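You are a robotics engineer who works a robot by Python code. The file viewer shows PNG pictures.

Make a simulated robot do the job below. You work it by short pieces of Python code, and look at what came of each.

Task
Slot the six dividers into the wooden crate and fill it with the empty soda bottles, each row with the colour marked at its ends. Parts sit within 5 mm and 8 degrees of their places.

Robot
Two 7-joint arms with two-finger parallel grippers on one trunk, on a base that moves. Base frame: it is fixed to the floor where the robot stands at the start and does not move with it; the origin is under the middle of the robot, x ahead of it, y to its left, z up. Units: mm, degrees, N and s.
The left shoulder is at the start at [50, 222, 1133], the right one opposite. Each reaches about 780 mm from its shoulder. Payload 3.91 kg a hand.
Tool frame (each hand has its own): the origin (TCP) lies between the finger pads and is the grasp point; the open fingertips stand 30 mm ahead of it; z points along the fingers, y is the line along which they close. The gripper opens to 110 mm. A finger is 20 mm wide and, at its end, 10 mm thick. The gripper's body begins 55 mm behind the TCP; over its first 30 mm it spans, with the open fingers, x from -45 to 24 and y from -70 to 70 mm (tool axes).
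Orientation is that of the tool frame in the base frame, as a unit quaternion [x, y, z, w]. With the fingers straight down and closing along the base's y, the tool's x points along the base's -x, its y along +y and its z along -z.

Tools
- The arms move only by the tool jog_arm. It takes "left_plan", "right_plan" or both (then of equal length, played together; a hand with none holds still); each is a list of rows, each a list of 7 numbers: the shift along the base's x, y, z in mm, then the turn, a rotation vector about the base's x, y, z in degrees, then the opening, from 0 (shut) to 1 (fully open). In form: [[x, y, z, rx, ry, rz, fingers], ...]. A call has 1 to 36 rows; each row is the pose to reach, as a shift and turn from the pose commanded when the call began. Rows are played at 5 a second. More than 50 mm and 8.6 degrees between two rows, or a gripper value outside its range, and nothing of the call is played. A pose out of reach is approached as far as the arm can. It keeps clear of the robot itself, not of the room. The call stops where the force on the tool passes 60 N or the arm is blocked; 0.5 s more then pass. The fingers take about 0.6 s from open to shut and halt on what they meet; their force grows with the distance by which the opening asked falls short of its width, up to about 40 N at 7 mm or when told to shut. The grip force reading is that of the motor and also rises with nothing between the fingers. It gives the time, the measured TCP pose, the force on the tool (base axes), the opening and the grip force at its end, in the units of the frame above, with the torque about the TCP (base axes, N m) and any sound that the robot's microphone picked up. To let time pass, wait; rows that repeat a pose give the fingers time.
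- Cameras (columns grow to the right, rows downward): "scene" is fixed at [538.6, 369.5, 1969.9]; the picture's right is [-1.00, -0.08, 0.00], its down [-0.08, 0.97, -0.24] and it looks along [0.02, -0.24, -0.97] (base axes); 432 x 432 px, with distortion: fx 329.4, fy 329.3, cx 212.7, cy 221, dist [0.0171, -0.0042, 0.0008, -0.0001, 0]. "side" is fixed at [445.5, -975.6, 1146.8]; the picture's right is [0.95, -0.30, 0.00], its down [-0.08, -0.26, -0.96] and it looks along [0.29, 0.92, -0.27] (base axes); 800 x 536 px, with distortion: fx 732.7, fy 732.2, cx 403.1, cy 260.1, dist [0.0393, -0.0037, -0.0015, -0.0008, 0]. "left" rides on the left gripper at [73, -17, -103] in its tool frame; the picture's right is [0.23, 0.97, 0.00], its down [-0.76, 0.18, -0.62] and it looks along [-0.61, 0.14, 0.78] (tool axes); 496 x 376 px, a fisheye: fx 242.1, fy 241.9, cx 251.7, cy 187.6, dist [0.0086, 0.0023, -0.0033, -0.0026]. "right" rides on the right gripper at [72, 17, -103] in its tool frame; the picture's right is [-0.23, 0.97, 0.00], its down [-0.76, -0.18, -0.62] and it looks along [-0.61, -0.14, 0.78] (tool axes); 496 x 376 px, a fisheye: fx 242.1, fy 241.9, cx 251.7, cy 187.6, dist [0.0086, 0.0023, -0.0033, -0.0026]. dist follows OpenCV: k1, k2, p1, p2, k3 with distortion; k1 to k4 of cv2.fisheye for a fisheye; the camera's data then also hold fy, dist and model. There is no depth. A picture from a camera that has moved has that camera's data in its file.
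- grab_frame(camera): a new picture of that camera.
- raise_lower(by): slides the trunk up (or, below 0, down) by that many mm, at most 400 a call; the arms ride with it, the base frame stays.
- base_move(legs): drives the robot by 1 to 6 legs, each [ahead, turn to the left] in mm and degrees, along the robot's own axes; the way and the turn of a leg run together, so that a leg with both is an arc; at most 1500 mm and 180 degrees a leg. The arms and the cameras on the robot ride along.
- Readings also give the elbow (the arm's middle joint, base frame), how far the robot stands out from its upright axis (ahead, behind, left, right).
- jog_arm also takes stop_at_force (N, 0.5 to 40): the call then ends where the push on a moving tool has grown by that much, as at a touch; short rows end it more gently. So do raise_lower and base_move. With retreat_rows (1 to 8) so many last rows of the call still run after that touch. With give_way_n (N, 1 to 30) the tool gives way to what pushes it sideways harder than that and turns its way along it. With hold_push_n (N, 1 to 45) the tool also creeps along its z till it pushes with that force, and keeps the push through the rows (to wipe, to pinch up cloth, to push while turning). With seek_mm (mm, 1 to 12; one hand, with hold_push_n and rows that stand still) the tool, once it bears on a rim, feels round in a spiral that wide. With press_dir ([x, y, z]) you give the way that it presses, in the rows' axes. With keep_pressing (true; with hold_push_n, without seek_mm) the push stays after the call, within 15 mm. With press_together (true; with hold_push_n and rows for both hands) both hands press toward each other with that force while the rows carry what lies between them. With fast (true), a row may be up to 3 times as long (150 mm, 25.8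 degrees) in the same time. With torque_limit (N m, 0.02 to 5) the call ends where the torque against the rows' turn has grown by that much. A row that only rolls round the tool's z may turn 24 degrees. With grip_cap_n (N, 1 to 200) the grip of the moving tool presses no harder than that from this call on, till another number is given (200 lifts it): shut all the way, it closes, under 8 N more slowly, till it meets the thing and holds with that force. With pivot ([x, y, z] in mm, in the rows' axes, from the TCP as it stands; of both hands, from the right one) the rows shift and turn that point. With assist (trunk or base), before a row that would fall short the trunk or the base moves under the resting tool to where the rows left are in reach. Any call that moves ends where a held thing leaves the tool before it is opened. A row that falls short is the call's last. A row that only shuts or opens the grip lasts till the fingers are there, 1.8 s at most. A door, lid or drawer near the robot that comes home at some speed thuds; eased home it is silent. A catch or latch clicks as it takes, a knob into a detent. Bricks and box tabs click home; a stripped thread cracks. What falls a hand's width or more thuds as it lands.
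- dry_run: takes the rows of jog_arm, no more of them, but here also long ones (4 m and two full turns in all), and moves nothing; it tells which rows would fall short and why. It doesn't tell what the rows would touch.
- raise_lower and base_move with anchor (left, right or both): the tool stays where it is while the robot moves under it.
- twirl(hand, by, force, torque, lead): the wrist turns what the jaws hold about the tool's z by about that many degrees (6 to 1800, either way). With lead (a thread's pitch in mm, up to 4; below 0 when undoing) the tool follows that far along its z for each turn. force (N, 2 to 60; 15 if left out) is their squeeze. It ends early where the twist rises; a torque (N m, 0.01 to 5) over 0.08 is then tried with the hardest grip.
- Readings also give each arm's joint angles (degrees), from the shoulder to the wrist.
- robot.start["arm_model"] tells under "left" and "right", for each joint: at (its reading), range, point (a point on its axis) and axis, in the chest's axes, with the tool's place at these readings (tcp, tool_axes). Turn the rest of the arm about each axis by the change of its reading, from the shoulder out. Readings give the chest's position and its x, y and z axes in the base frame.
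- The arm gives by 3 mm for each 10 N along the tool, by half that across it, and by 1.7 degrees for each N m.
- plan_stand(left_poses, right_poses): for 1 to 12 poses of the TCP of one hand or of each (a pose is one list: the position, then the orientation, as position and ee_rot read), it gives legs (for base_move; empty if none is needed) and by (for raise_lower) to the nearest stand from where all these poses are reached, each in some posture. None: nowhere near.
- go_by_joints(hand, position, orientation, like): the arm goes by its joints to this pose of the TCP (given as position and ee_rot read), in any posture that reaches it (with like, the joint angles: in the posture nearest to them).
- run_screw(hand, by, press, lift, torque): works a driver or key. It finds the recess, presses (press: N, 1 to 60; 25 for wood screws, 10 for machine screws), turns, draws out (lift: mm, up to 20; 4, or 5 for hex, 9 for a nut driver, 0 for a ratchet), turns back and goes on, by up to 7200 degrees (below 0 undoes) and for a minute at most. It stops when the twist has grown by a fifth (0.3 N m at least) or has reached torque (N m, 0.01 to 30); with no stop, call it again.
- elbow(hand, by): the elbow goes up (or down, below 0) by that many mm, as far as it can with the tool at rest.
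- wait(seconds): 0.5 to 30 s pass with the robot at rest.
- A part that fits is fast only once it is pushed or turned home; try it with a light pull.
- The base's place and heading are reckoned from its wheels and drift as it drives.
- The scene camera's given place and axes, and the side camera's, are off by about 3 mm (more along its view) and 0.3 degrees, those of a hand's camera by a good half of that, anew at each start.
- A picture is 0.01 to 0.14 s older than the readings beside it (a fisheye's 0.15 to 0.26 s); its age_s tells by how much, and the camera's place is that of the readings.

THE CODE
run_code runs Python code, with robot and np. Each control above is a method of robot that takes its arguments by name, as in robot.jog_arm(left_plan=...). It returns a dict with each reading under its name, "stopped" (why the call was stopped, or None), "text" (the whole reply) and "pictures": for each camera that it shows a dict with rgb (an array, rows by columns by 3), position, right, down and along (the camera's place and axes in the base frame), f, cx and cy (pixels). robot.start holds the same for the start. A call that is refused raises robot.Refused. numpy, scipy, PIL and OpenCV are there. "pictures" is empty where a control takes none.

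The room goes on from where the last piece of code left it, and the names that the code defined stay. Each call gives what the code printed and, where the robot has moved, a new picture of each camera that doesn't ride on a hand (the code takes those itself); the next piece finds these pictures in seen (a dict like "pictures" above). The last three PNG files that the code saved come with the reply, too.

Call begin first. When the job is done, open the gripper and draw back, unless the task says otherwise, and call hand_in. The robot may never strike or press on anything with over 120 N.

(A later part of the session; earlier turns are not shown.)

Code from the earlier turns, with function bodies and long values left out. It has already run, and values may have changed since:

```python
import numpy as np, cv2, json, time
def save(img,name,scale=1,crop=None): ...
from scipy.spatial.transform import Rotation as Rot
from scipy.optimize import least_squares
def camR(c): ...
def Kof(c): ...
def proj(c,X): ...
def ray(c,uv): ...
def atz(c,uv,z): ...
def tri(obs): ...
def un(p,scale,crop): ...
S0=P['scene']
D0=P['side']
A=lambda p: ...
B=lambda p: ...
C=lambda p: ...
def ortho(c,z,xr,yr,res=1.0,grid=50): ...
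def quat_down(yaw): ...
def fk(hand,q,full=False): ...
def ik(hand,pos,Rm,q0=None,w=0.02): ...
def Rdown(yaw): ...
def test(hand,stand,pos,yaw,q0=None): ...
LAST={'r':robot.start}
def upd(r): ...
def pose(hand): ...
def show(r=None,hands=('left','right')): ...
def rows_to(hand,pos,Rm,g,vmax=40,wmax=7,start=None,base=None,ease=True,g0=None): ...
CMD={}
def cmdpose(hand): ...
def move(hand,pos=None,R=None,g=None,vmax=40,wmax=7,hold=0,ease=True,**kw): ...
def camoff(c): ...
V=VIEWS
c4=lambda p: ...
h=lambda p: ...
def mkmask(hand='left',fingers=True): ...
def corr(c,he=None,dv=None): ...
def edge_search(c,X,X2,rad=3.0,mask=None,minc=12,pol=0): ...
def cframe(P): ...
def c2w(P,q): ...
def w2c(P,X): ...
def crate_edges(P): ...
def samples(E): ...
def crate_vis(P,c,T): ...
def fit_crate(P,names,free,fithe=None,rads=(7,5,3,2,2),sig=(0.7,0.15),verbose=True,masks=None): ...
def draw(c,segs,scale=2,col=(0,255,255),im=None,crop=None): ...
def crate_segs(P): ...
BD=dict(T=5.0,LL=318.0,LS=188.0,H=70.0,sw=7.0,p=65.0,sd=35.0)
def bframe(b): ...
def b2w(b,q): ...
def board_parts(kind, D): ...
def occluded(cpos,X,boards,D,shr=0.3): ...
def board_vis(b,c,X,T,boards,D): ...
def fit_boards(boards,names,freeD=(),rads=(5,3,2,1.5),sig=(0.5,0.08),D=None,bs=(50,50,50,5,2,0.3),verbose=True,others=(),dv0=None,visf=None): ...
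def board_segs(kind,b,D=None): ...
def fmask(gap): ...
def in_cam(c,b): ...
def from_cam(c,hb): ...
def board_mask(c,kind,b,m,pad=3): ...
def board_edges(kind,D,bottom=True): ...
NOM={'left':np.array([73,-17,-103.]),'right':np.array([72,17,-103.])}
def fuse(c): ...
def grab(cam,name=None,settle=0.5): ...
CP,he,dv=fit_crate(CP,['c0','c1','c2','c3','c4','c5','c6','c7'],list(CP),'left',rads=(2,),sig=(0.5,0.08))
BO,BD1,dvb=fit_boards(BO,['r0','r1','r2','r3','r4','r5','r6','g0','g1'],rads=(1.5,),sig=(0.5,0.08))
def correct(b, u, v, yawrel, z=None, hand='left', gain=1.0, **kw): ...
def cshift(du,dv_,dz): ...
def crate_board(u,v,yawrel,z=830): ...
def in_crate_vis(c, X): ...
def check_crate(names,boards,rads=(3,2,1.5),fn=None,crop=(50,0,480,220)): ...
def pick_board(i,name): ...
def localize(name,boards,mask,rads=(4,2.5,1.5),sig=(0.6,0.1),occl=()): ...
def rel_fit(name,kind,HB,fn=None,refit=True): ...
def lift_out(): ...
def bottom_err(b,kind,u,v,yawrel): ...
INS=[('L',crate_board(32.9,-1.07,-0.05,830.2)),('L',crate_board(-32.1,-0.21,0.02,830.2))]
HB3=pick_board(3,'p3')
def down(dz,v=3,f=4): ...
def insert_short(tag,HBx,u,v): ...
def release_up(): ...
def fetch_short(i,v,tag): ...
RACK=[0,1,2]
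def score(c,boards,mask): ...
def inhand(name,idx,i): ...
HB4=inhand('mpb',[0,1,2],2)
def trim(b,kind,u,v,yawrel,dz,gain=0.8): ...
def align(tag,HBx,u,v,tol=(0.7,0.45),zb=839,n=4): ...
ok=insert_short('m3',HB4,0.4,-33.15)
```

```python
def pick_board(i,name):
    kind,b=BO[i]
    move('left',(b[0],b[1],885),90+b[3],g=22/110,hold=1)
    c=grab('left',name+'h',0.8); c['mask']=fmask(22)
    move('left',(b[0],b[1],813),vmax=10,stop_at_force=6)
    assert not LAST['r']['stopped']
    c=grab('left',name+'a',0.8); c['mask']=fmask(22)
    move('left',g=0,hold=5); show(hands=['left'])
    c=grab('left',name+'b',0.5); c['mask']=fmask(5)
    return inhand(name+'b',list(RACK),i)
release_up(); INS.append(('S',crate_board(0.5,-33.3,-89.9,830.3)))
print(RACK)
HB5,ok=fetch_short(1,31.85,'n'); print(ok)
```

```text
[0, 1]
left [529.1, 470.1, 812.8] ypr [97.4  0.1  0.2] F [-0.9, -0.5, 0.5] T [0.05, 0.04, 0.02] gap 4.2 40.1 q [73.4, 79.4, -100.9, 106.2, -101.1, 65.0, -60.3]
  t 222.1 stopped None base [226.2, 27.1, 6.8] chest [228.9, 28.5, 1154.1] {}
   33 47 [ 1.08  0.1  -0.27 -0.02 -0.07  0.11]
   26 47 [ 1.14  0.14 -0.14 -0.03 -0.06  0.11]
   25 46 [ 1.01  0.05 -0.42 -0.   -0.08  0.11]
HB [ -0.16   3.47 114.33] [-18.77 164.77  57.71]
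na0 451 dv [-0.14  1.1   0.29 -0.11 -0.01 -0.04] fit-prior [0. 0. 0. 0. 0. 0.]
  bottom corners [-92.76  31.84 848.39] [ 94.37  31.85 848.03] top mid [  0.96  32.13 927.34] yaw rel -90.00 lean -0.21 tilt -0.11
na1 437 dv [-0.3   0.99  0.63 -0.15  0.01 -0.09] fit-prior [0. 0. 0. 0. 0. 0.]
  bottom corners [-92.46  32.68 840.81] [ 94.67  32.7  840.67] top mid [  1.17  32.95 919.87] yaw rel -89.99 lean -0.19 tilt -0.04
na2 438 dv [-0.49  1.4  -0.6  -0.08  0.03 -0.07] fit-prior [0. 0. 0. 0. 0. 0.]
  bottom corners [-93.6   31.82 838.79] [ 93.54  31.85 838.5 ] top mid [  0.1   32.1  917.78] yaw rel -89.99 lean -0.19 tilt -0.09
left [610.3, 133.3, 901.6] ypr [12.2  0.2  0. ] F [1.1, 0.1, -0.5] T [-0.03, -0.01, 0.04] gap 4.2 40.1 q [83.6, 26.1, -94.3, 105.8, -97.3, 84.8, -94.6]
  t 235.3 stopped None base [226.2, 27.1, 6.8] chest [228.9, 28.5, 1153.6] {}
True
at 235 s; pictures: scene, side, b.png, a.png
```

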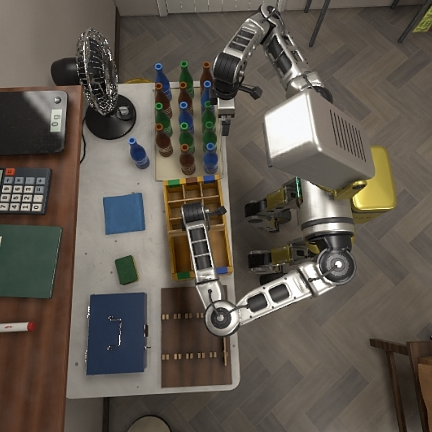

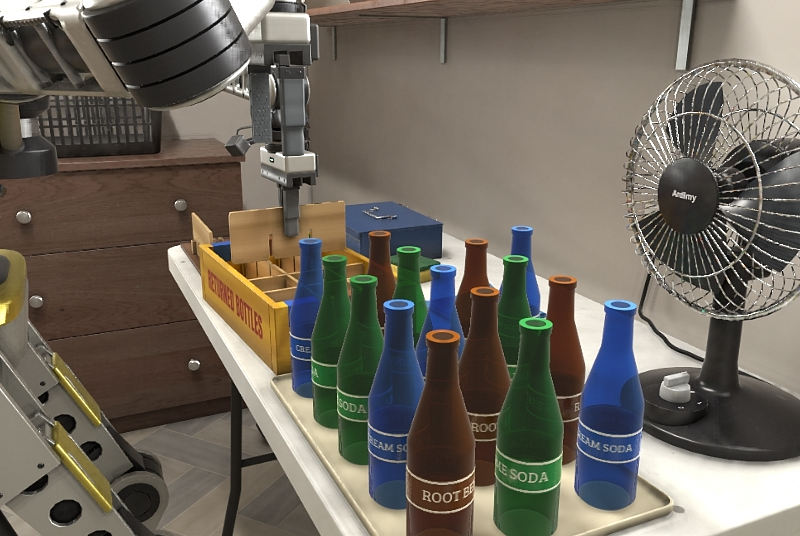

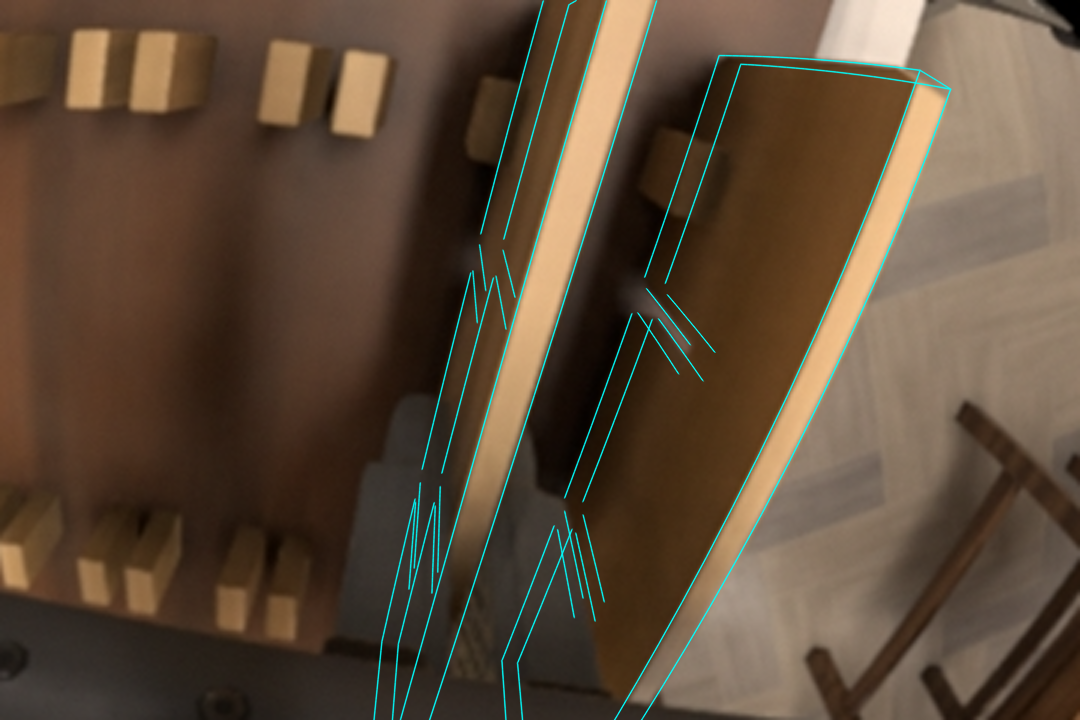

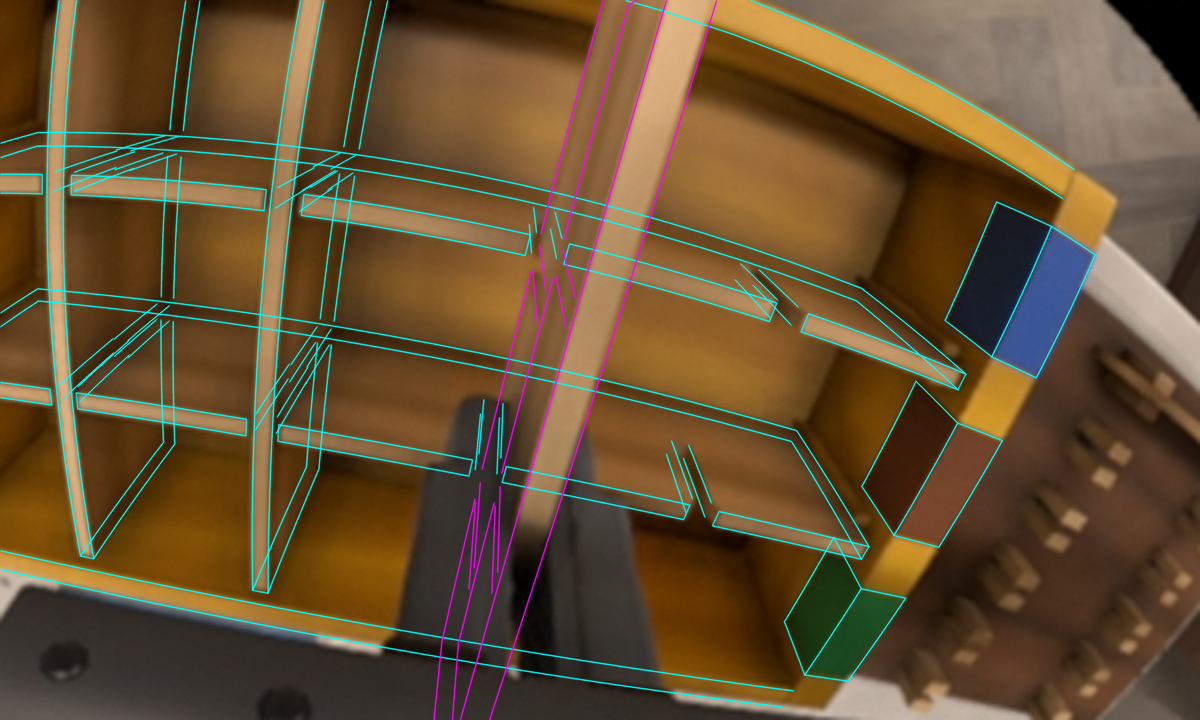

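```python
ok=insert_short('n3',HB5,0.4,31.85); print(ok)
if ok:
    release_up(); INS.append(('S',crate_board(0.5,31.85,-90,830.3)))
    HB6,ok=fetch_short(0,96.85,'o'); print(ok)
```

```text
left [610.2, 133.5, 859.6] ypr [12.2  0.1  0. ] F [0.4, 0.3, -0.2] T [0.02, -0.03, 0.04] gap 4.2 39.9 q [79.4, 25.4, -97.3, 103.5, -102.1, 80.9, -95.2]
  t 239.1 stopped None base [226.2, 27.1, 6.8] chest [228.9, 28.5, 1153.6] {}
n30 369 dv [-0.47  0.93 -0.33 -0.11  0.17 -0.11] fit-prior [0. 0. 0. 0. 0. 0.]
  bottom corners [-93.73  32.09 796.05] [ 93.4   32.06 795.82] top mid [ -0.07  32.3  875.06] yaw rel -90.01 lean -0.16 tilt -0.07
left [609.4, 134.0, 823.2] ypr [12.2  0.2  0. ] F [-0.2, 1.2, 0.5] T [-0.02, -0.02, -0.01] gap 4.2 40.0 q [75.7, 24.3, -99.7, 100.4, -105.8, 77.4, -96.0]
  t 243.2 stopped None base [226.2, 27.1, 6.8] chest [228.9, 28.5, 1153.6] {}
!! left stopped: stopped in row 9 (left hand): the force on the tool changed by as much as was asked; the commanded pose now lies on the row's line, as far along as the tool got at [610.1 133.5 815.6] aim [609.37 133.95 806.12] F [-0.5, 0.8, 1.2]
left [610.1, 133.5, 815.6] ypr [12.2  0.1  0. ] F [-0.5, 0.8, 1.2] T [0.01, -0.04, 0.01] gap 4.2 39.8 q [75.0, 24.1, -100.2, 99.7, -106.6, 76.7, -96.1]
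  t 245.6 stopped stopped in row 9 (left hand): the force on the tool changed by as much as was asked; the commanded pose now lies on the row's line, as far along as the tool got base [226.2, 27.1, 6.8] chest [228.8, 28.5, 1153.6] {}
n3e 208 dv [-0.16  0.88 -1.03 -0.05  0.1  -0.11] fit-prior [0. 0. 0. 0. 0. 0.]
  bottom corners [-93.31  31.52 751.7 ] [ 93.83  31.42 751.58] top mid [  0.31  31.61 830.77] yaw rel -90.03 lean -0.10 tilt -0.04
True
left [489.2, 466.5, 815.1] ypr [97.5  0.2 -0.2] F [-1.1, 0.3, 0.1] T [0.01, -0.01, 0.0] gap 4.3 40.5 q [66.3, 86.5, -96.1, 114.3, -104.5, 63.6, -58.4]
  t 259.1 stopped None base [226.2, 27.1, 6.8] chest [228.9, 28.5, 1153.6] {}
   13 17 [ 2.34 -0.15  2.71 -0.06  0.19  0.09]
   11 13 [ 1.41  0.39 -0.39  0.01  0.06  0.15]
   10 16 [ 1.92  0.06  1.27 -0.03  0.13  0.1 ]
HB [  0.4    0.2  117.64] [-18.85 164.74  57.63]
oa0 429 dv [-0.06  1.64 -0.9  -0.18 -0.03 -0.13] fit-prior [0. 0. 0. 0. 0. 0.]
  bottom corners [-93.77  98.61 843.02] [ 93.36  98.4  842.9 ] top mid [ -0.16  98.67 922.09] yaw rel -90.07 lean -0.12 tilt -0.04
oa1 421 dv [-0.07  1.35  0.03 -0.23 -0.05 -0.12] fit-prior [0. 0. 0. 0. 0. 0.]
  bottom corners [-93.79  97.56 839.54] [ 93.34  97.34 839.55] top mid [ -0.23  97.63 918.67] yaw rel -90.07 lean -0.13 tilt 0.00
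oa2 427 dv [-0.52  0.98 -1.17 -0.24 -0.   -0.14] fit-prior [0. 0. 0. 0. 0. 0.]
  bottom corners [-92.76  97.36 839.54] [ 94.37  97.15 839.55] top mid [  0.8   97.41 918.67] yaw rel -90.06 lean -0.11 tilt 0.01
left [597.1, 197.8, 909.0] ypr [12.2  0.2  0.3] F [-0.2, 0.0, -0.2] T [-0.01, -0.01, 0.0] gap 4.3 40.5 q [77.4, 38.4, -86.3, 112.9, -100.5, 90.2, -100.8]
  t 271.9 stopped None base [226.2, 27.1, 6.8] chest [228.1, 29.2, 1152.7] {}
True
at 272 s; pictures: scene, side, b.png, a.png
```

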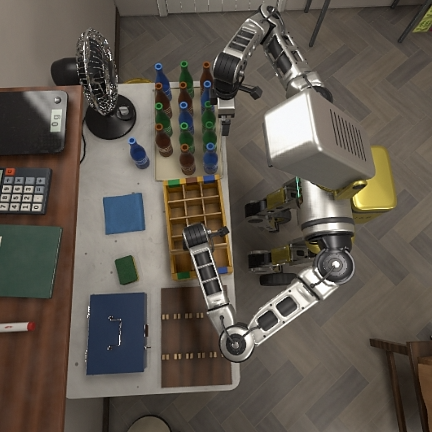

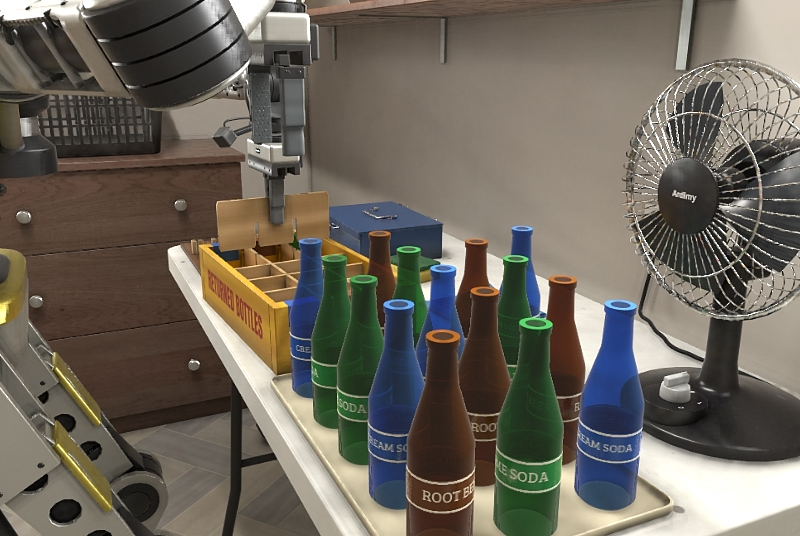

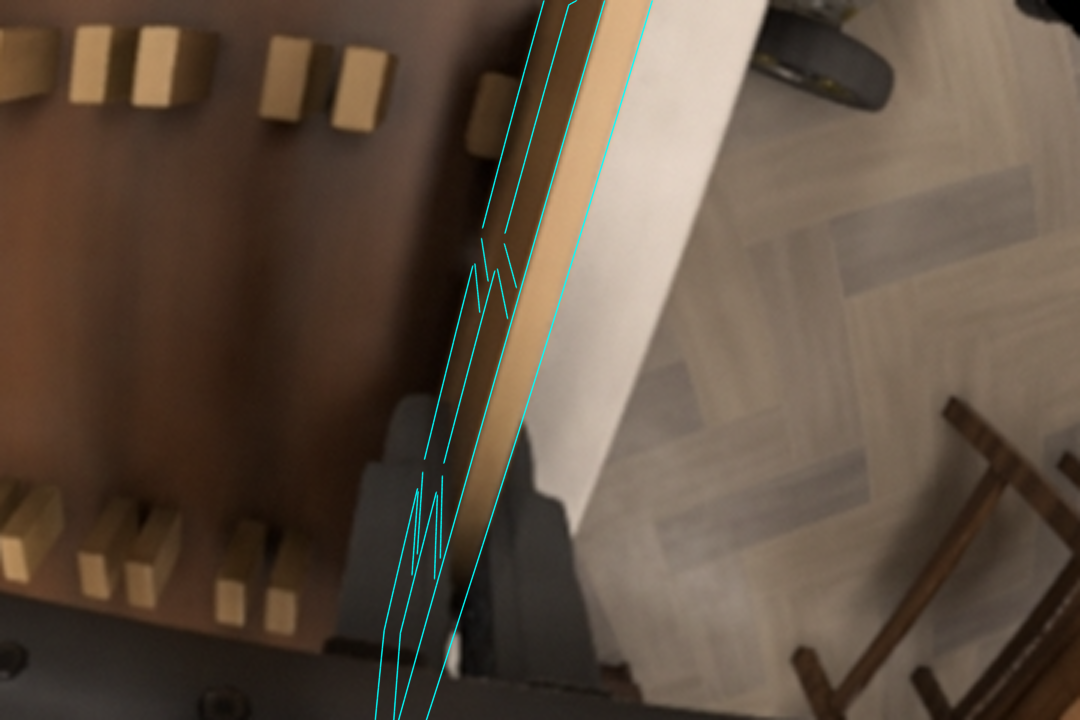

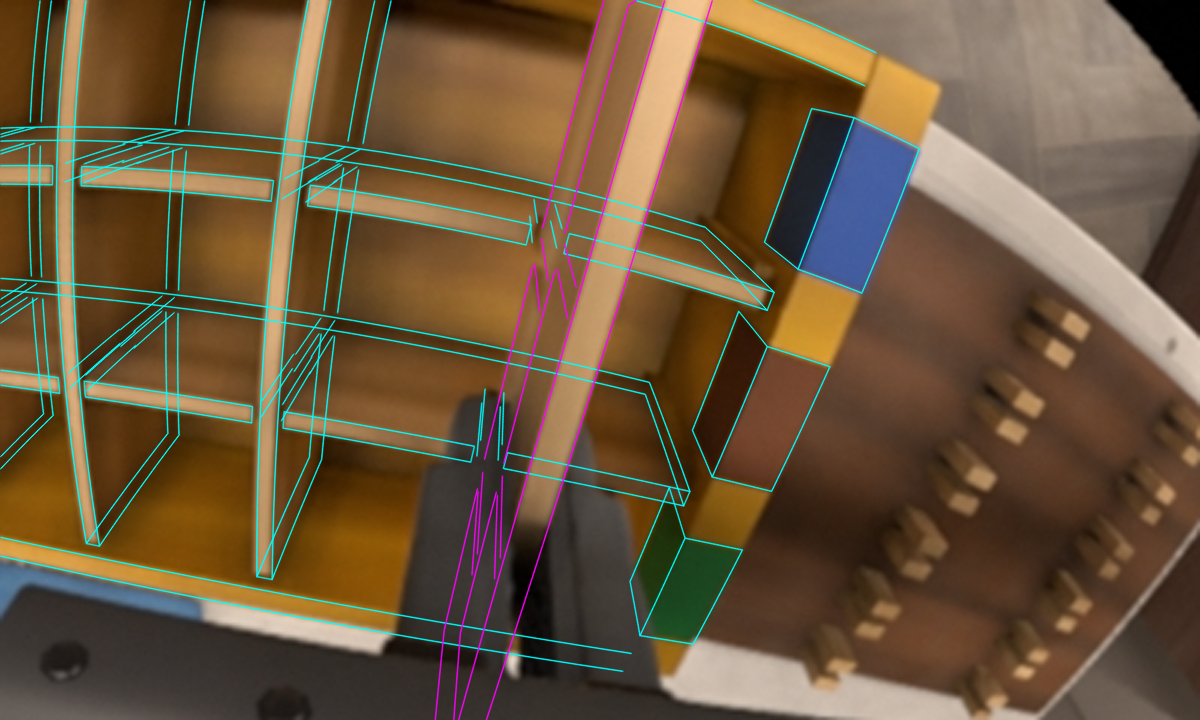

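```python
HB6=((HB3[0]+HB5[0])/2,Rot.from_matrix([HB3[1],HB5[1]]).mean().as_matrix())
b,ok=align('o2',HB6,0.4,96.85); print(ok)
if ok: ok=insert_short('o3',HB6,0.4,96.85); print(ok)
```

```text
o20 434 dv [-0.44  1.02 -1.07 -0.24  0.01 -0.14] fit-prior [0. 0. 0. 0. 0. 0.]
  bottom corners [-93.27  96.93 844.58] [ 93.86  96.83 844.16] top mid [  0.48  96.94 923.5 ] yaw rel -90.03 lean -0.05 tilt -0.13
o21 410 dv [-0.32  0.71 -0.92 -0.27 -0.   -0.11] fit-prior [0. 0. 0. 0. 0. 0.]
  bottom corners [-93.21  96.94 838.23] [ 93.92  96.78 837.77] top mid [  0.55  96.96 917.13] yaw rel -90.05 lean -0.07 tilt -0.14
True
left [597.0, 197.3, 860.2] ypr [12.2  0.2  0.3] F [-0.1, 0.4, 0.1] T [-0.02, 0.02, 0.02] gap 4.3 39.9 q [72.6, 37.7, -89.7, 110.3, -106.4, 85.4, -101.6]
  t 278.0 stopped None base [226.2, 27.1, 6.8] chest [228.1, 29.3, 1152.7] {}
o30 316 dv [-0.08  0.5  -1.   -0.15 -0.04 -0.09] fit-prior [0. 0. 0. 0. 0. 0.]
  bottom corners [-93.78  96.4  796.31] [ 93.35  96.32 795.91] top mid [ -0.05  96.38 875.24] yaw rel -90.02 lean -0.01 tilt -0.12
left [597.9, 197.4, 823.0] ypr [12.2  0.2  0.3] F [-0.2, -0.9, -0.3] T [0.02, 0.02, 0.01] gap 4.3 40.3 q [69.0, 36.8, -92.0, 107.1, -110.4, 81.5, -102.7]
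  t 282.1 stopped None base [226.2, 27.1, 6.8] chest [228.1, 29.2, 1152.7] {}
!! left stopped: stopped in row 8 (left hand): the force on the tool changed by as much as was asked; the commanded pose now lies on the row's line, as far along as the tool got at [595.7 197.3 815.9] aim [597.39 196.9  807.01] F [-0.5, 1.0, 1.1]
left [595.7, 197.3, 815.9] ypr [12.2  0.2  0.3] F [-0.5, 1.0, 1.1] T [-0.03, 0.0, -0.02] gap 4.3 40.1 q [68.3, 36.6, -92.4, 106.6, -111.2, 80.8, -102.8]
  t 284.3 stopped stopped in row 8 (left hand): the force on the tool changed by as much as was asked; the commanded pose now lies on the row's line, as far along as the tool got base [226.2, 27.1, 6.8] chest [228.1, 29.2, 1152.6] {}
o3e 189 dv [ 0.54  1.05 -0.17 -0.11 -0.05 -0.07] fit-prior [0. 0. 0. 0. 0. 0.]
  bottom corners [-93.73  96.63 752.74] [ 93.4   96.48 752.45] top mid [ -0.04  96.52 831.73] yaw rel -90.05 lean 0.03 tilt -0.09
True
at 285 s; pictures: scene, side, a.png
```

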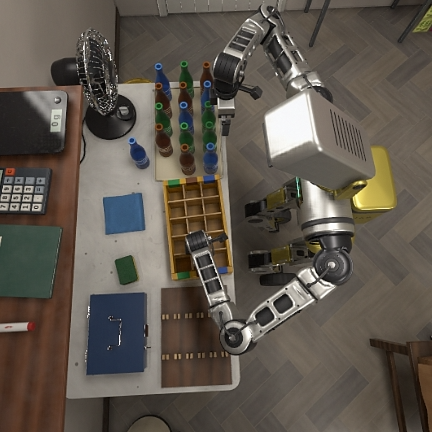

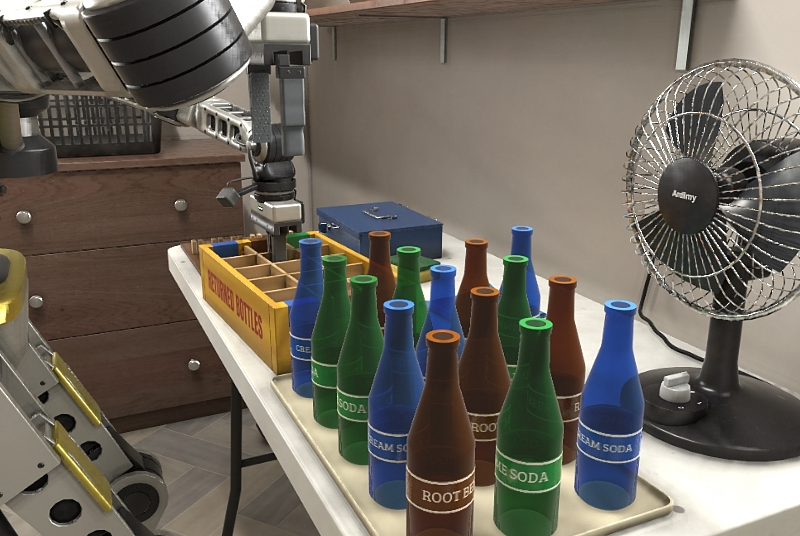

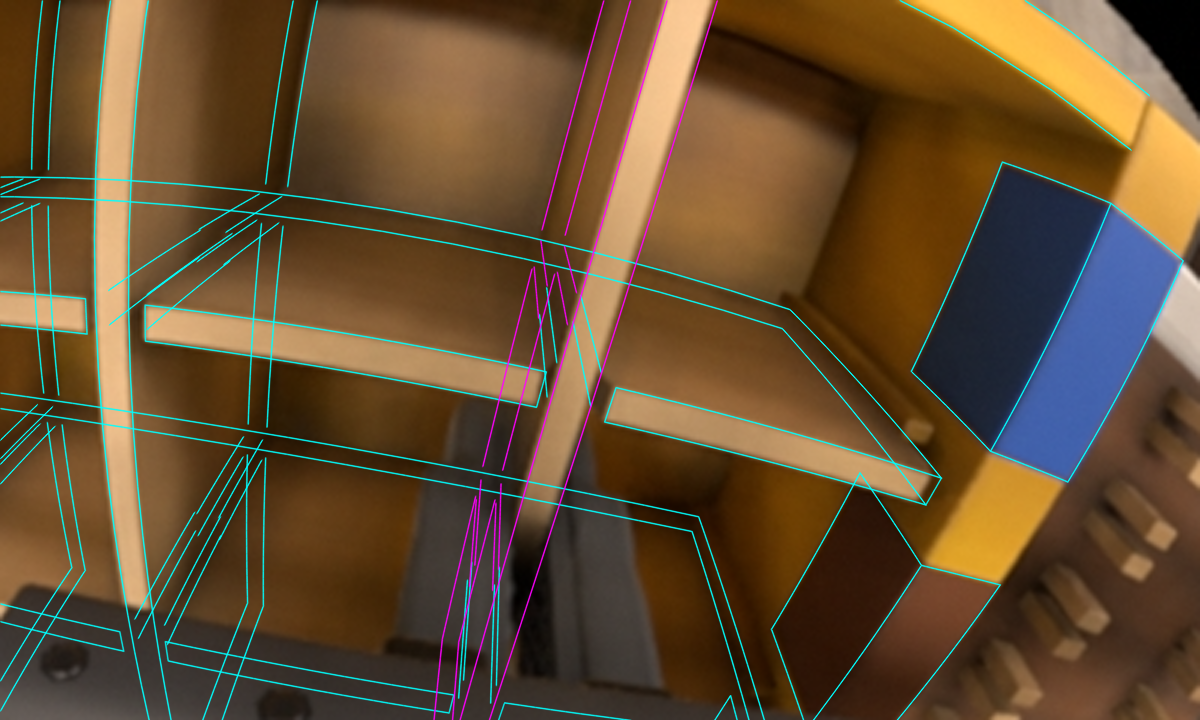

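```python
release_up(); INS.append(('S',crate_board(0.2,96.7,-90,830.3)))
move('left',c2w(CP,(10,50,985)),CP['a']); c=grab('left','k3',1.0); c['mask']=fmask(22)
move('left',c2w(CP,(20,-50,975)),CP['a']+15); c=grab('left','k4',1.0); c['mask']=fmask(22)
move('left',c2w(CP,(0,60,985)),CP['a']+90); c=grab('left','k5',1.0); c['mask']=fmask(22)
INS2=check_crate(['k3','k4','k5'],INS,rads=(2,1.5),fn='a.png')
save(V['k4']['rgb'],'b.png',3,(30,0,480,230))
move('left',(520,400,1050),CP['a']+45); show()
```

```text
L crate pos [ 32.88  -1.51 830.51] yaw -0.16 lean 0.13 tilt -0.54
L crate pos [-32.03  -1.19 830.12] yaw 0.07 lean 0.06 tilt 0.03
S crate pos [  1.13 -98.33 830.67] yaw -90.06 lean 0.03 tilt 0.04
S crate pos [  1.87 -33.88 830.3 ] yaw -89.94 lean -0.09 tilt 0.10
S crate pos [  1.6   30.86 830.06] yaw -89.94 lean -0.17 tilt -0.17
S crate pos [ -0.28  95.93 830.43] yaw -89.97 lean -0.20 tilt -0.00
dv {'k3': array([-0.5 , -0.17, -0.17,  0.01,  0.07, -0.04]), 'k4': array([ 0.17,  0.37, -0.58,  0.05,  0.03, -0.13]), 'k5': array([-0.2 , -0.38, -0.36, -0.05,  0.02,  0.07])}
left [520.8, 400.9, 1051.1] ypr [57.1 -0.4 -0.5] F [-0.9, 0.1, -0.5] T [-0.01, -0.02, 0.02] gap 22.6 0.1 q [83.7, 79.1, -64.7, 122.5, -80.9, 106.2, -85.6]
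right [548.9, -199.3, 1078.1] ypr [ 7.1 -0.1  0.1] F [-0.3, -0.3, 0.1] T [0.01, -0.01, -0.03] gap 109.7 0.0 q [86.8, 71.6, -58.4, 133.1, -70.4, 111.1, -115.0]
  t 297.6 stopped None base [226.2, 27.1, 6.8] chest [228.0, 29.2, 1152.7] {}
at 298 s; pictures: scene, side, a.png, b.png
```

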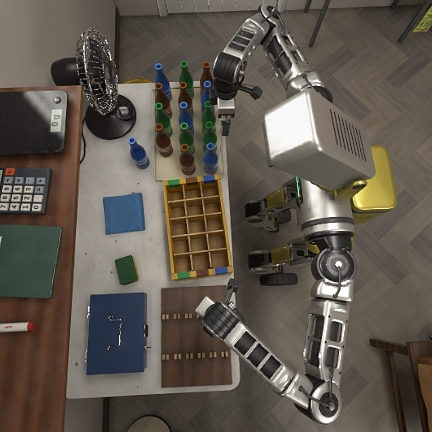

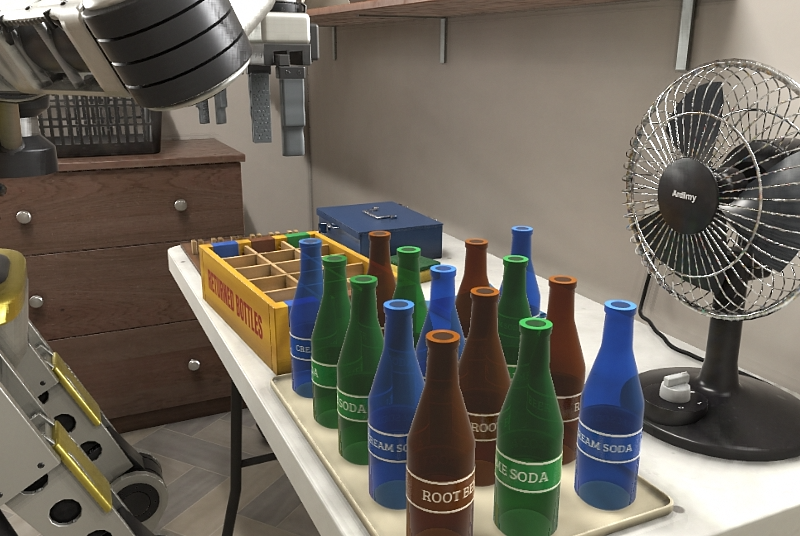

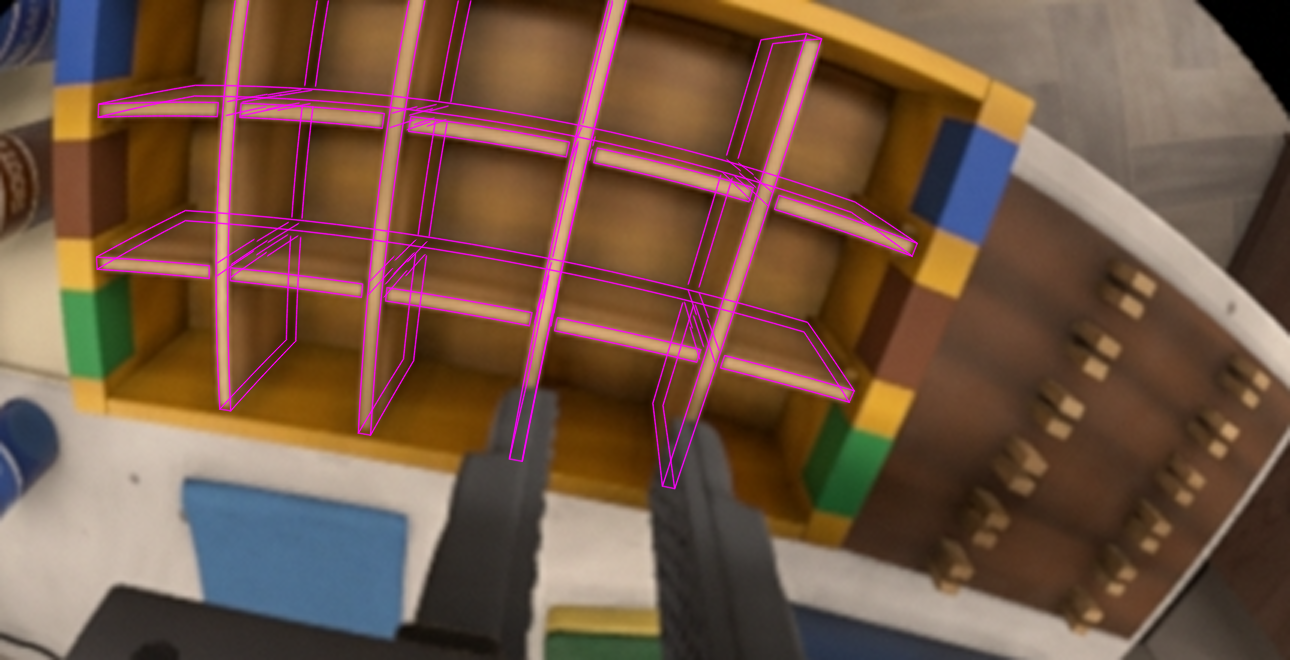

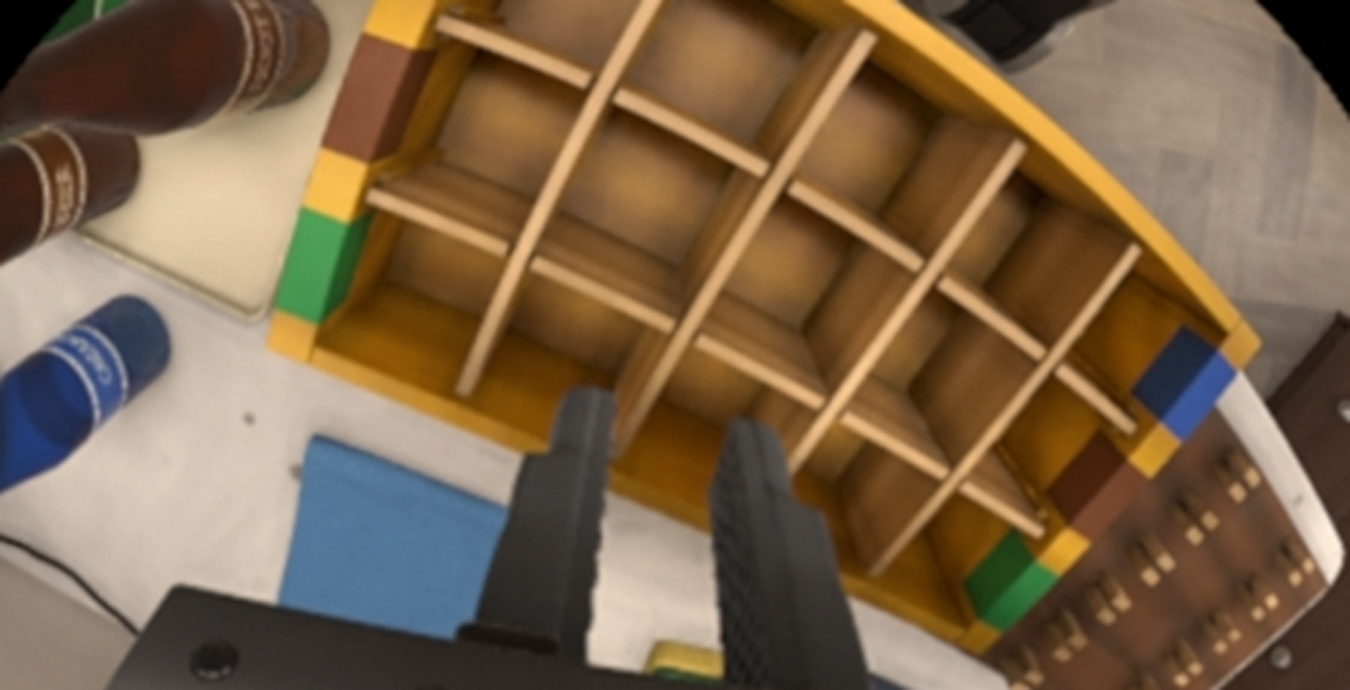

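```python
tops={'b0':(502,531),'g0':(496,424),'g1':(492,320),'b1':(486,219),'r0':(482,122),
      'r1':(373,538),'g2':(370,429),'b2':(367,325),'r2':(365,225),'g3':(369,119),
      'r3':(245,434),'g4':(244,329),'r4':(243,229),'b3':(241,131),'b4':(109,501)}
BT={k:atz(S0,A(p),936 if k!='b4' else 932)[0] for k,p in tops.items()}
for k,v in BT.items(): print(k,v,w2c(CP,v)[:2])
# fan rim circle
side_pts=[(722,60),(660,90),(632,150),(627,200),(645,270),(690,310),(740,321),(790,305),(790,80)]
scene_pts=[(92,31),(79,45),(80,70),(92,100),(105,112),(116,95),(115,65),(106,40)]
def circ(x,n=400):
    c=x[:3];nrm=np.array([np.cos(x[3])*np.cos(x[4]),np.sin(x[3])*np.cos(x[4]),np.sin(x[4])]);a=np.cross(nrm,[0,0,1]);a/=np.linalg.norm(a);b=np.cross(nrm,a)
    t=np.linspace(0,2*np.pi,n); return c+x[5]*(np.cos(t)[:,None]*a+np.sin(t)[:,None]*b)
def ff(x):
    X=circ(x,1500); r=[]
    for c,ps in((D0,side_pts),(S0,scene_pts)):
        p=proj(c,X); r+=[np.min(np.linalg.norm(p-np.array(q),axis=1)) for q in ps]
    return r
s=least_squares(ff,[970,-350,1020,np.pi+0.3,0,140],diff_step=1e-3); print('fan',s.x,np.round(s.fun))
X=circ(s.x); print(X.min(0),X.max(0), X[X[:,1].argmax()])
cells=[c2w(CP,(u,v,0))[:2] for u in(-65,65) for v in(-130,130)]
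targets=[BT[k][:2] for k in('b0','r0','b3','b4')]+cells
for st in [(226,27,6.8,1230),(260,30,7,1230),(250,30,17,1230),(235,30,20,1230),(250,30,17,1170)]:
    for yaw in (-78,-30,12):
        out=[]
        for t in targets:
            for z in(915,1125):
                q,e=test('right',st,(t[0],t[1],z),yaw,LAST['r']['right_joint angles']); out.append(int(e))
        print(st,yaw,out)
```

```text
b0 [ 592.06 -152.21  936.  ] [ -77.05 -244.75]
g0 [ 603.26 -233.06  936.  ] [ -83.18 -326.15]
g1 [ 613.21 -314.4   936.  ] [ -90.62 -407.75]
b1 [ 624.71 -395.85  936.  ] [ -96.57 -489.8 ]
r0 [ 634.82 -476.69  936.  ] [-103.76 -570.95]
r1 [ 679.65 -139.51  936.  ] [  11.25 -250.83]
g2 [ 690.41 -221.76  936.  ] [   4.4 -333.5]
b2 [ 701.1 -302.9  936. ] [  -2.28 -415.06]
r2 [ 711.07 -383.51  936.  ] [  -9.55 -495.96]
g3 [ 717.51 -472.19  936.  ] [ -21.98 -584.  ]
r3 [ 776.66 -210.49  936.  ] [  91.08 -340.69]
g4 [ 787.47 -292.26  936.  ] [  84.38 -422.9 ]
r4 [ 798.11 -372.68  936.  ] [  77.81 -503.76]
b3 [ 809.6  -453.96  936.  ] [  71.88 -585.63]
b4 [ 864.79 -153.66  932.  ] [ 189.22 -303.74]
fan [ 982.1  -350.61 1005.41    3.24    0.04  135.34] [1. 4. 0. 1. 1. 3. 1. 4. 2. 3. 4. 4. 0. 4. 3. 5. 3.]
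[ 967.41 -485.26  870.18] [ 996.8  -215.97 1140.64] [ 968.41 -215.97 1005.41]
(226, 27, 6.8, 1230) -78 [0, 0, 0, 0, 0, 0, 0, 0, 0, 0, 0, 0, 0, 0, 7, 3]
(226, 27, 6.8, 1230) -30 [0, 0, 0, 0, 0, 0, 0, 0, 0, 0, 0, 0, 0, 0, 7, 3]
(226, 27, 6.8, 1230) 12 [0, 0, 43, 54, 79, 86, 4, 0, 0, 0, 0, 0, 0, 0, 7, 3]
(260, 30, 7, 1230) -78 [0, 0, 0, 0, 0, 0, 0, 0, 0, 0, 0, 0, 0, 0, 0, 0]
(260, 30, 7, 1230) -30 [0, 0, 0, 0, 0, 0, 0, 0, 0, 0, 0, 0, 0, 0, 0, 0]
(260, 30, 7, 1230) 12 [0, 0, 39, 53, 68, 75, 0, 0, 0, 0, 0, 0, 0, 0, 0, 0]
(250, 30, 17, 1230) -78 [0, 0, 0, 0, 0, 0, 0, 0, 0, 0, 0, 0, 0, 0, 0, 0]
(250, 30, 17, 1230) -30 [0, 0, 0, 0, 0, 0, 0, 0, 0, 0, 0, 0, 0, 0, 0, 0]
(250, 30, 17, 1230) 12 [0, 0, 45, 65, 67, 77, 0, 0, 0, 0, 0, 0, 0, 0, 0, 0]
(235, 30, 20, 1230) -78 [0, 0, 0, 0, 0, 0, 0, 0, 0, 0, 0, 0, 0, 0, 0, 0]
(235, 30, 20, 1230) -30 [0, 0, 0, 0, 0, 0, 0, 0, 0, 0, 0, 0, 0, 0, 0, 0]
(235, 30, 20, 1230) 12 [0, 0, 49, 69, 72, 82, 0, 0, 0, 0, 0, 0, 0, 0, 0, 0]
(250, 30, 17, 1170) -78 [0, 0, 0, 0, 0, 0, 0, 0, 0, 0, 0, 0, 0, 0, 0, 0]
(250, 30, 17, 1170) -30 [0, 0, 0, 0, 0, 0, 0, 0, 0, 0, 0, 0, 0, 0, 0, 0]
(250, 30, 17, 1170) 12 [0, 0, 53, 65, 68, 82, 0, 0, 0, 0, 0, 0, 0, 0, 0, 0]
at 298 s; pictures: none, as the robot has not moved
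```

```python
r=upd(robot.base_move(legs=[[28,0],[0,8]])); r=upd(robot.raise_lower(by=35)); CMD.clear()
upd(robot.wait(seconds=1.5)); show(); print(r['text'])
# profile of the far blue bottle, in a plane facing the side camera
c=D0; X0=tri([(S0,A((241,131))),(D0,(620,305))])[0]
d=X0-c['position']; d[2]=0; d/=np.linalg.norm(d); e=np.array([d[1],-d[0],0])
ss=np.arange(-40,40,0.2); zs=np.arange(950,735,-0.2); Sg,Zg=np.meshgrid(ss,zs)
Xs=np.stack([X0[0]+e[0]*Sg.ravel(),X0[1]+e[1]*Sg.ravel(),Zg.ravel()],1); uv=proj(c,Xs).reshape(Sg.shape+(2,)).astype(np.float32)
im=cv2.remap(c['rgb'],uv[...,0],uv[...,1],cv2.INTER_CUBIC)
for z in range(740,950,10): cv2.line(im,(0,int((950-z)*5)),(15,int((950-z)*5)),(255,255,0)); cv2.putText(im,str(z),(16,int((950-z)*5)+4),0,0.4,(255,255,0))
blue=(im[...,2].astype(int)-im[...,0])>35
for z in (934,930,926,920,915,910,905,900,895,890,880,870,860,850,840,820,780,765):
    row=blue[int((950-z)*5)]; i=np.where(row)[0]; print(z,(i.max()-i.min())/5 if len(i) else None,end='; ')
save(im,'a.png')
```

```text
left [492.1, 440.4, 1083.4] ypr [65.1 -0.3 -0.3] F [-0.2, 0.3, 1.0] T [0.02, 0.01, -0.02] gap 22.6 0.1 q [83.5, 78.8, -64.0, 122.5, -80.7, 106.8, -85.2]
right [604.9, -147.4, 1113.2] ypr [15.1  0.  -0.1] F [-0.3, 0.3, 0.0] T [-0.03, 0.0, 0.03] gap 109.7 0.0 q [87.0, 71.3, -58.1, 132.9, -70.0, 111.6, -114.9]
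  t 301.7 stopped None base [253.9, 28.5, 14.9] chest [254.6, 33.7, 1186.9] {}
time_s: 300.2
left_position: [492.1, 440.4, 1083.2]
left_ee_rot: [-0.538, 0.843, -0.001, 0.004]
left_contact_force: [-0.1, 0.6, 0.1]
left_ft_torque: [0.04, -0.04, -0.02]
left_finger_gap: 22.6
left_grasp_force: 0.0
left_joint angles: [83.5, 78.9, -64.0, 122.5, -80.7, 106.8, -85.2]
left_elbow: [242.5, 559.2, 1186.9]
right_position: [604.9, -147.4, 1113.5]
right_ee_rot: [-0.131, 0.991, -0.001, 0.0]
right_contact_force: [0.3, -1.3, -0.7]
right_ft_torque: [-0.02, 0.0, -0.02]
right_finger_gap: 109.7
right_grasp_force: 0.0
right_joint angles: [87.0, 71.3, -58.1, 132.8, -70.0, 111.6, -114.8]
right_elbow: [539.9, -409.8, 1190.2]
trunk travel left (down, up): [-431.0, 51.0]
robot x, y, heading: [253.9, 28.5, 14.9]
stands out: [393.0, 293.0, 576.0, 565.0]
chest position: [254.6, 33.7, 1186.8]
chest axes: [[0.9656, 0.2602, 0.0], [-0.2602, 0.9656, 0.0], [0.0, 0.0, 1.0]]
934 26.6; 930 25.4; 926 22.6; 920 23.4; 915 23.8; 910 24.6; 905 25.0; 900 25.4; 895 26.6; 890 29.4; 880 35.4; 870 40.2; 860 45.8; 850 51.0; 840 53.0; 820 51.0; 780 52.6; 765 52.0;
at 302 s; pictures: scene, side, a.png
```

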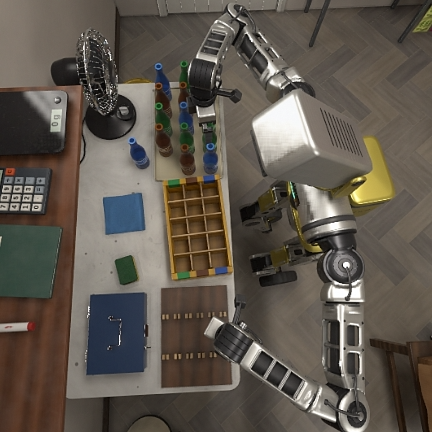

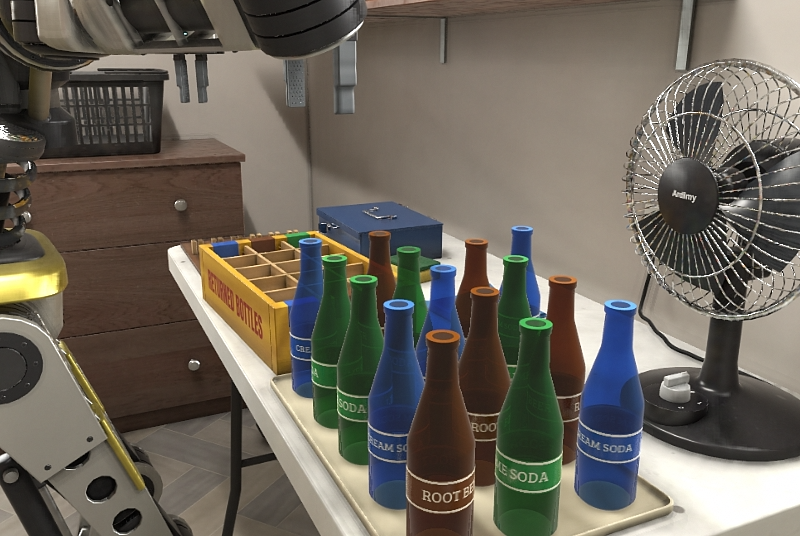

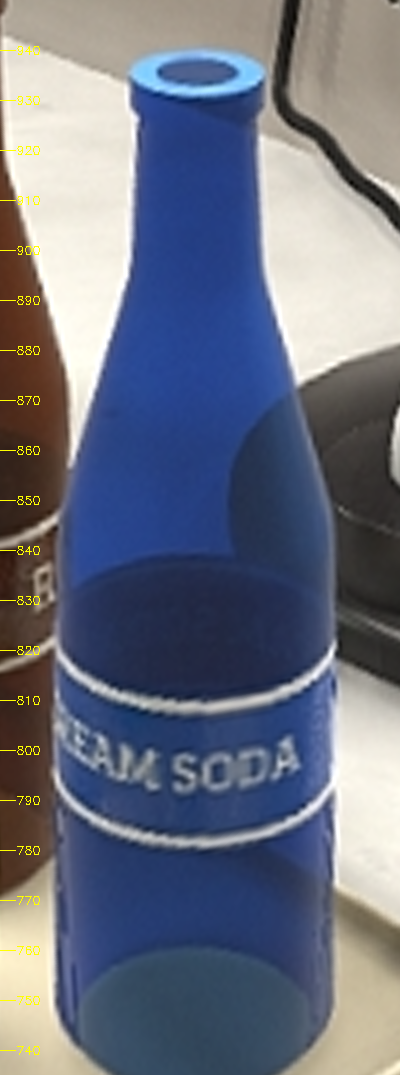

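```python
for n,(u,v,z,yaw) in {'q0':(0,-60,1010,12),'q1':(10,20,985,-10),'q2':(0,90,980,-45),'q3':(0,90,1000,-78),'q4':(0,-110,1000,-78),'q5':(0,0,1020,-120)}.items():
    move('right',c2w(CP,(u,v,z)),yaw); grab('right',n,1.0); show(hands=['right'])
qn=['q0','q1','q2','q3','q4','q5']
for n in qn:
    c=V[n]; print(c['tcp']+c['Rt']@NOM['right']-c['raw'][0])
for n,fn in zip(['q0','q3','q4'],'abc'): save(draw(corr(V[n]),crate_segs(CP)),fn+'.png')
```

```text
right [628.5, 44.0, 1011.8] ypr [12.3  0.1 -0.1] F [-0.8, 0.5, 0.7] T [0.01, 0.0, -0.01] gap 109.7 0.1 q [81.8, 32.4, -78.2, 116.2, -92.9, 99.7, -94.3]
  t 304.6 stopped None base [253.9, 28.5, 14.9] chest [255.1, 33.4, 1187.7] {}
right [620.3, 124.7, 985.7] ypr [-10.1   0.1  -0.1] F [0.3, -0.3, -0.4] T [0.01, -0.01, -0.01] gap 109.7 0.0 q [79.8, 17.1, -81.5, 104.3, -98.1, 97.6, -68.9]
  t 306.9 stopped None base [253.9, 28.5, 14.9] chest [255.1, 33.4, 1187.7] {}
right [596.4, 191.9, 980.2] ypr [-45.   -0.1   0.1] F [-1.3, 0.2, -0.5] T [0.01, 0.0, 0.02] gap 109.7 0.0 q [79.0, 3.5, -81.8, 93.3, -100.8, 98.0, -31.6]
  t 309.6 stopped None base [253.9, 28.5, 14.9] chest [255.1, 33.4, 1187.7] {}
right [597.9, 190.3, 1001.5] ypr [-78.2  -0.1   0.1] F [-0.3, -0.3, -0.3] T [-0.01, -0.01, 0.01] gap 109.7 0.0 q [81.9, 3.5, -81.6, 93.5, -97.7, 98.5, 2.0]
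  t 312.3 stopped None base [253.9, 28.5, 14.9] chest [256.2, 32.4, 1190.0] {}
right [635.8, -6.8, 1000.2] ypr [-78.1  -0.    0.2] F [-0.6, 0.1, -0.6] T [-0.03, -0.02, -0.01] gap 109.7 0.2 q [79.0, 43.1, -77.4, 121.9, -94.3, 98.6, -9.2]
  t 315.0 stopped None base [253.9, 28.5, 14.9] chest [256.2, 32.4, 1190.0] {}
right [615.9, 102.8, 1019.2] ypr [-119.8   -0.1    0.1] F [0.0, -0.3, -0.4] T [0.01, 0.01, 0.0] gap 109.7 0.1 q [85.0, 20.8, -80.8, 108.9, -91.9, 98.6, 42.5]
  t 317.7 stopped None base [253.9, 28.5, 14.9] chest [256.2, 32.4, 1189.6] {}
[ 0.01 -1.39 -0.17]
[1.32 0.35 0.29]
[-0.73 -0.46  0.07]
[ 1.   -2.82  3.01]
[-0.94 -2.37  0.23]
[ 0.87 -1.43  0.06]
at 318 s; pictures: scene, side, a.png, b.png, c.png
```

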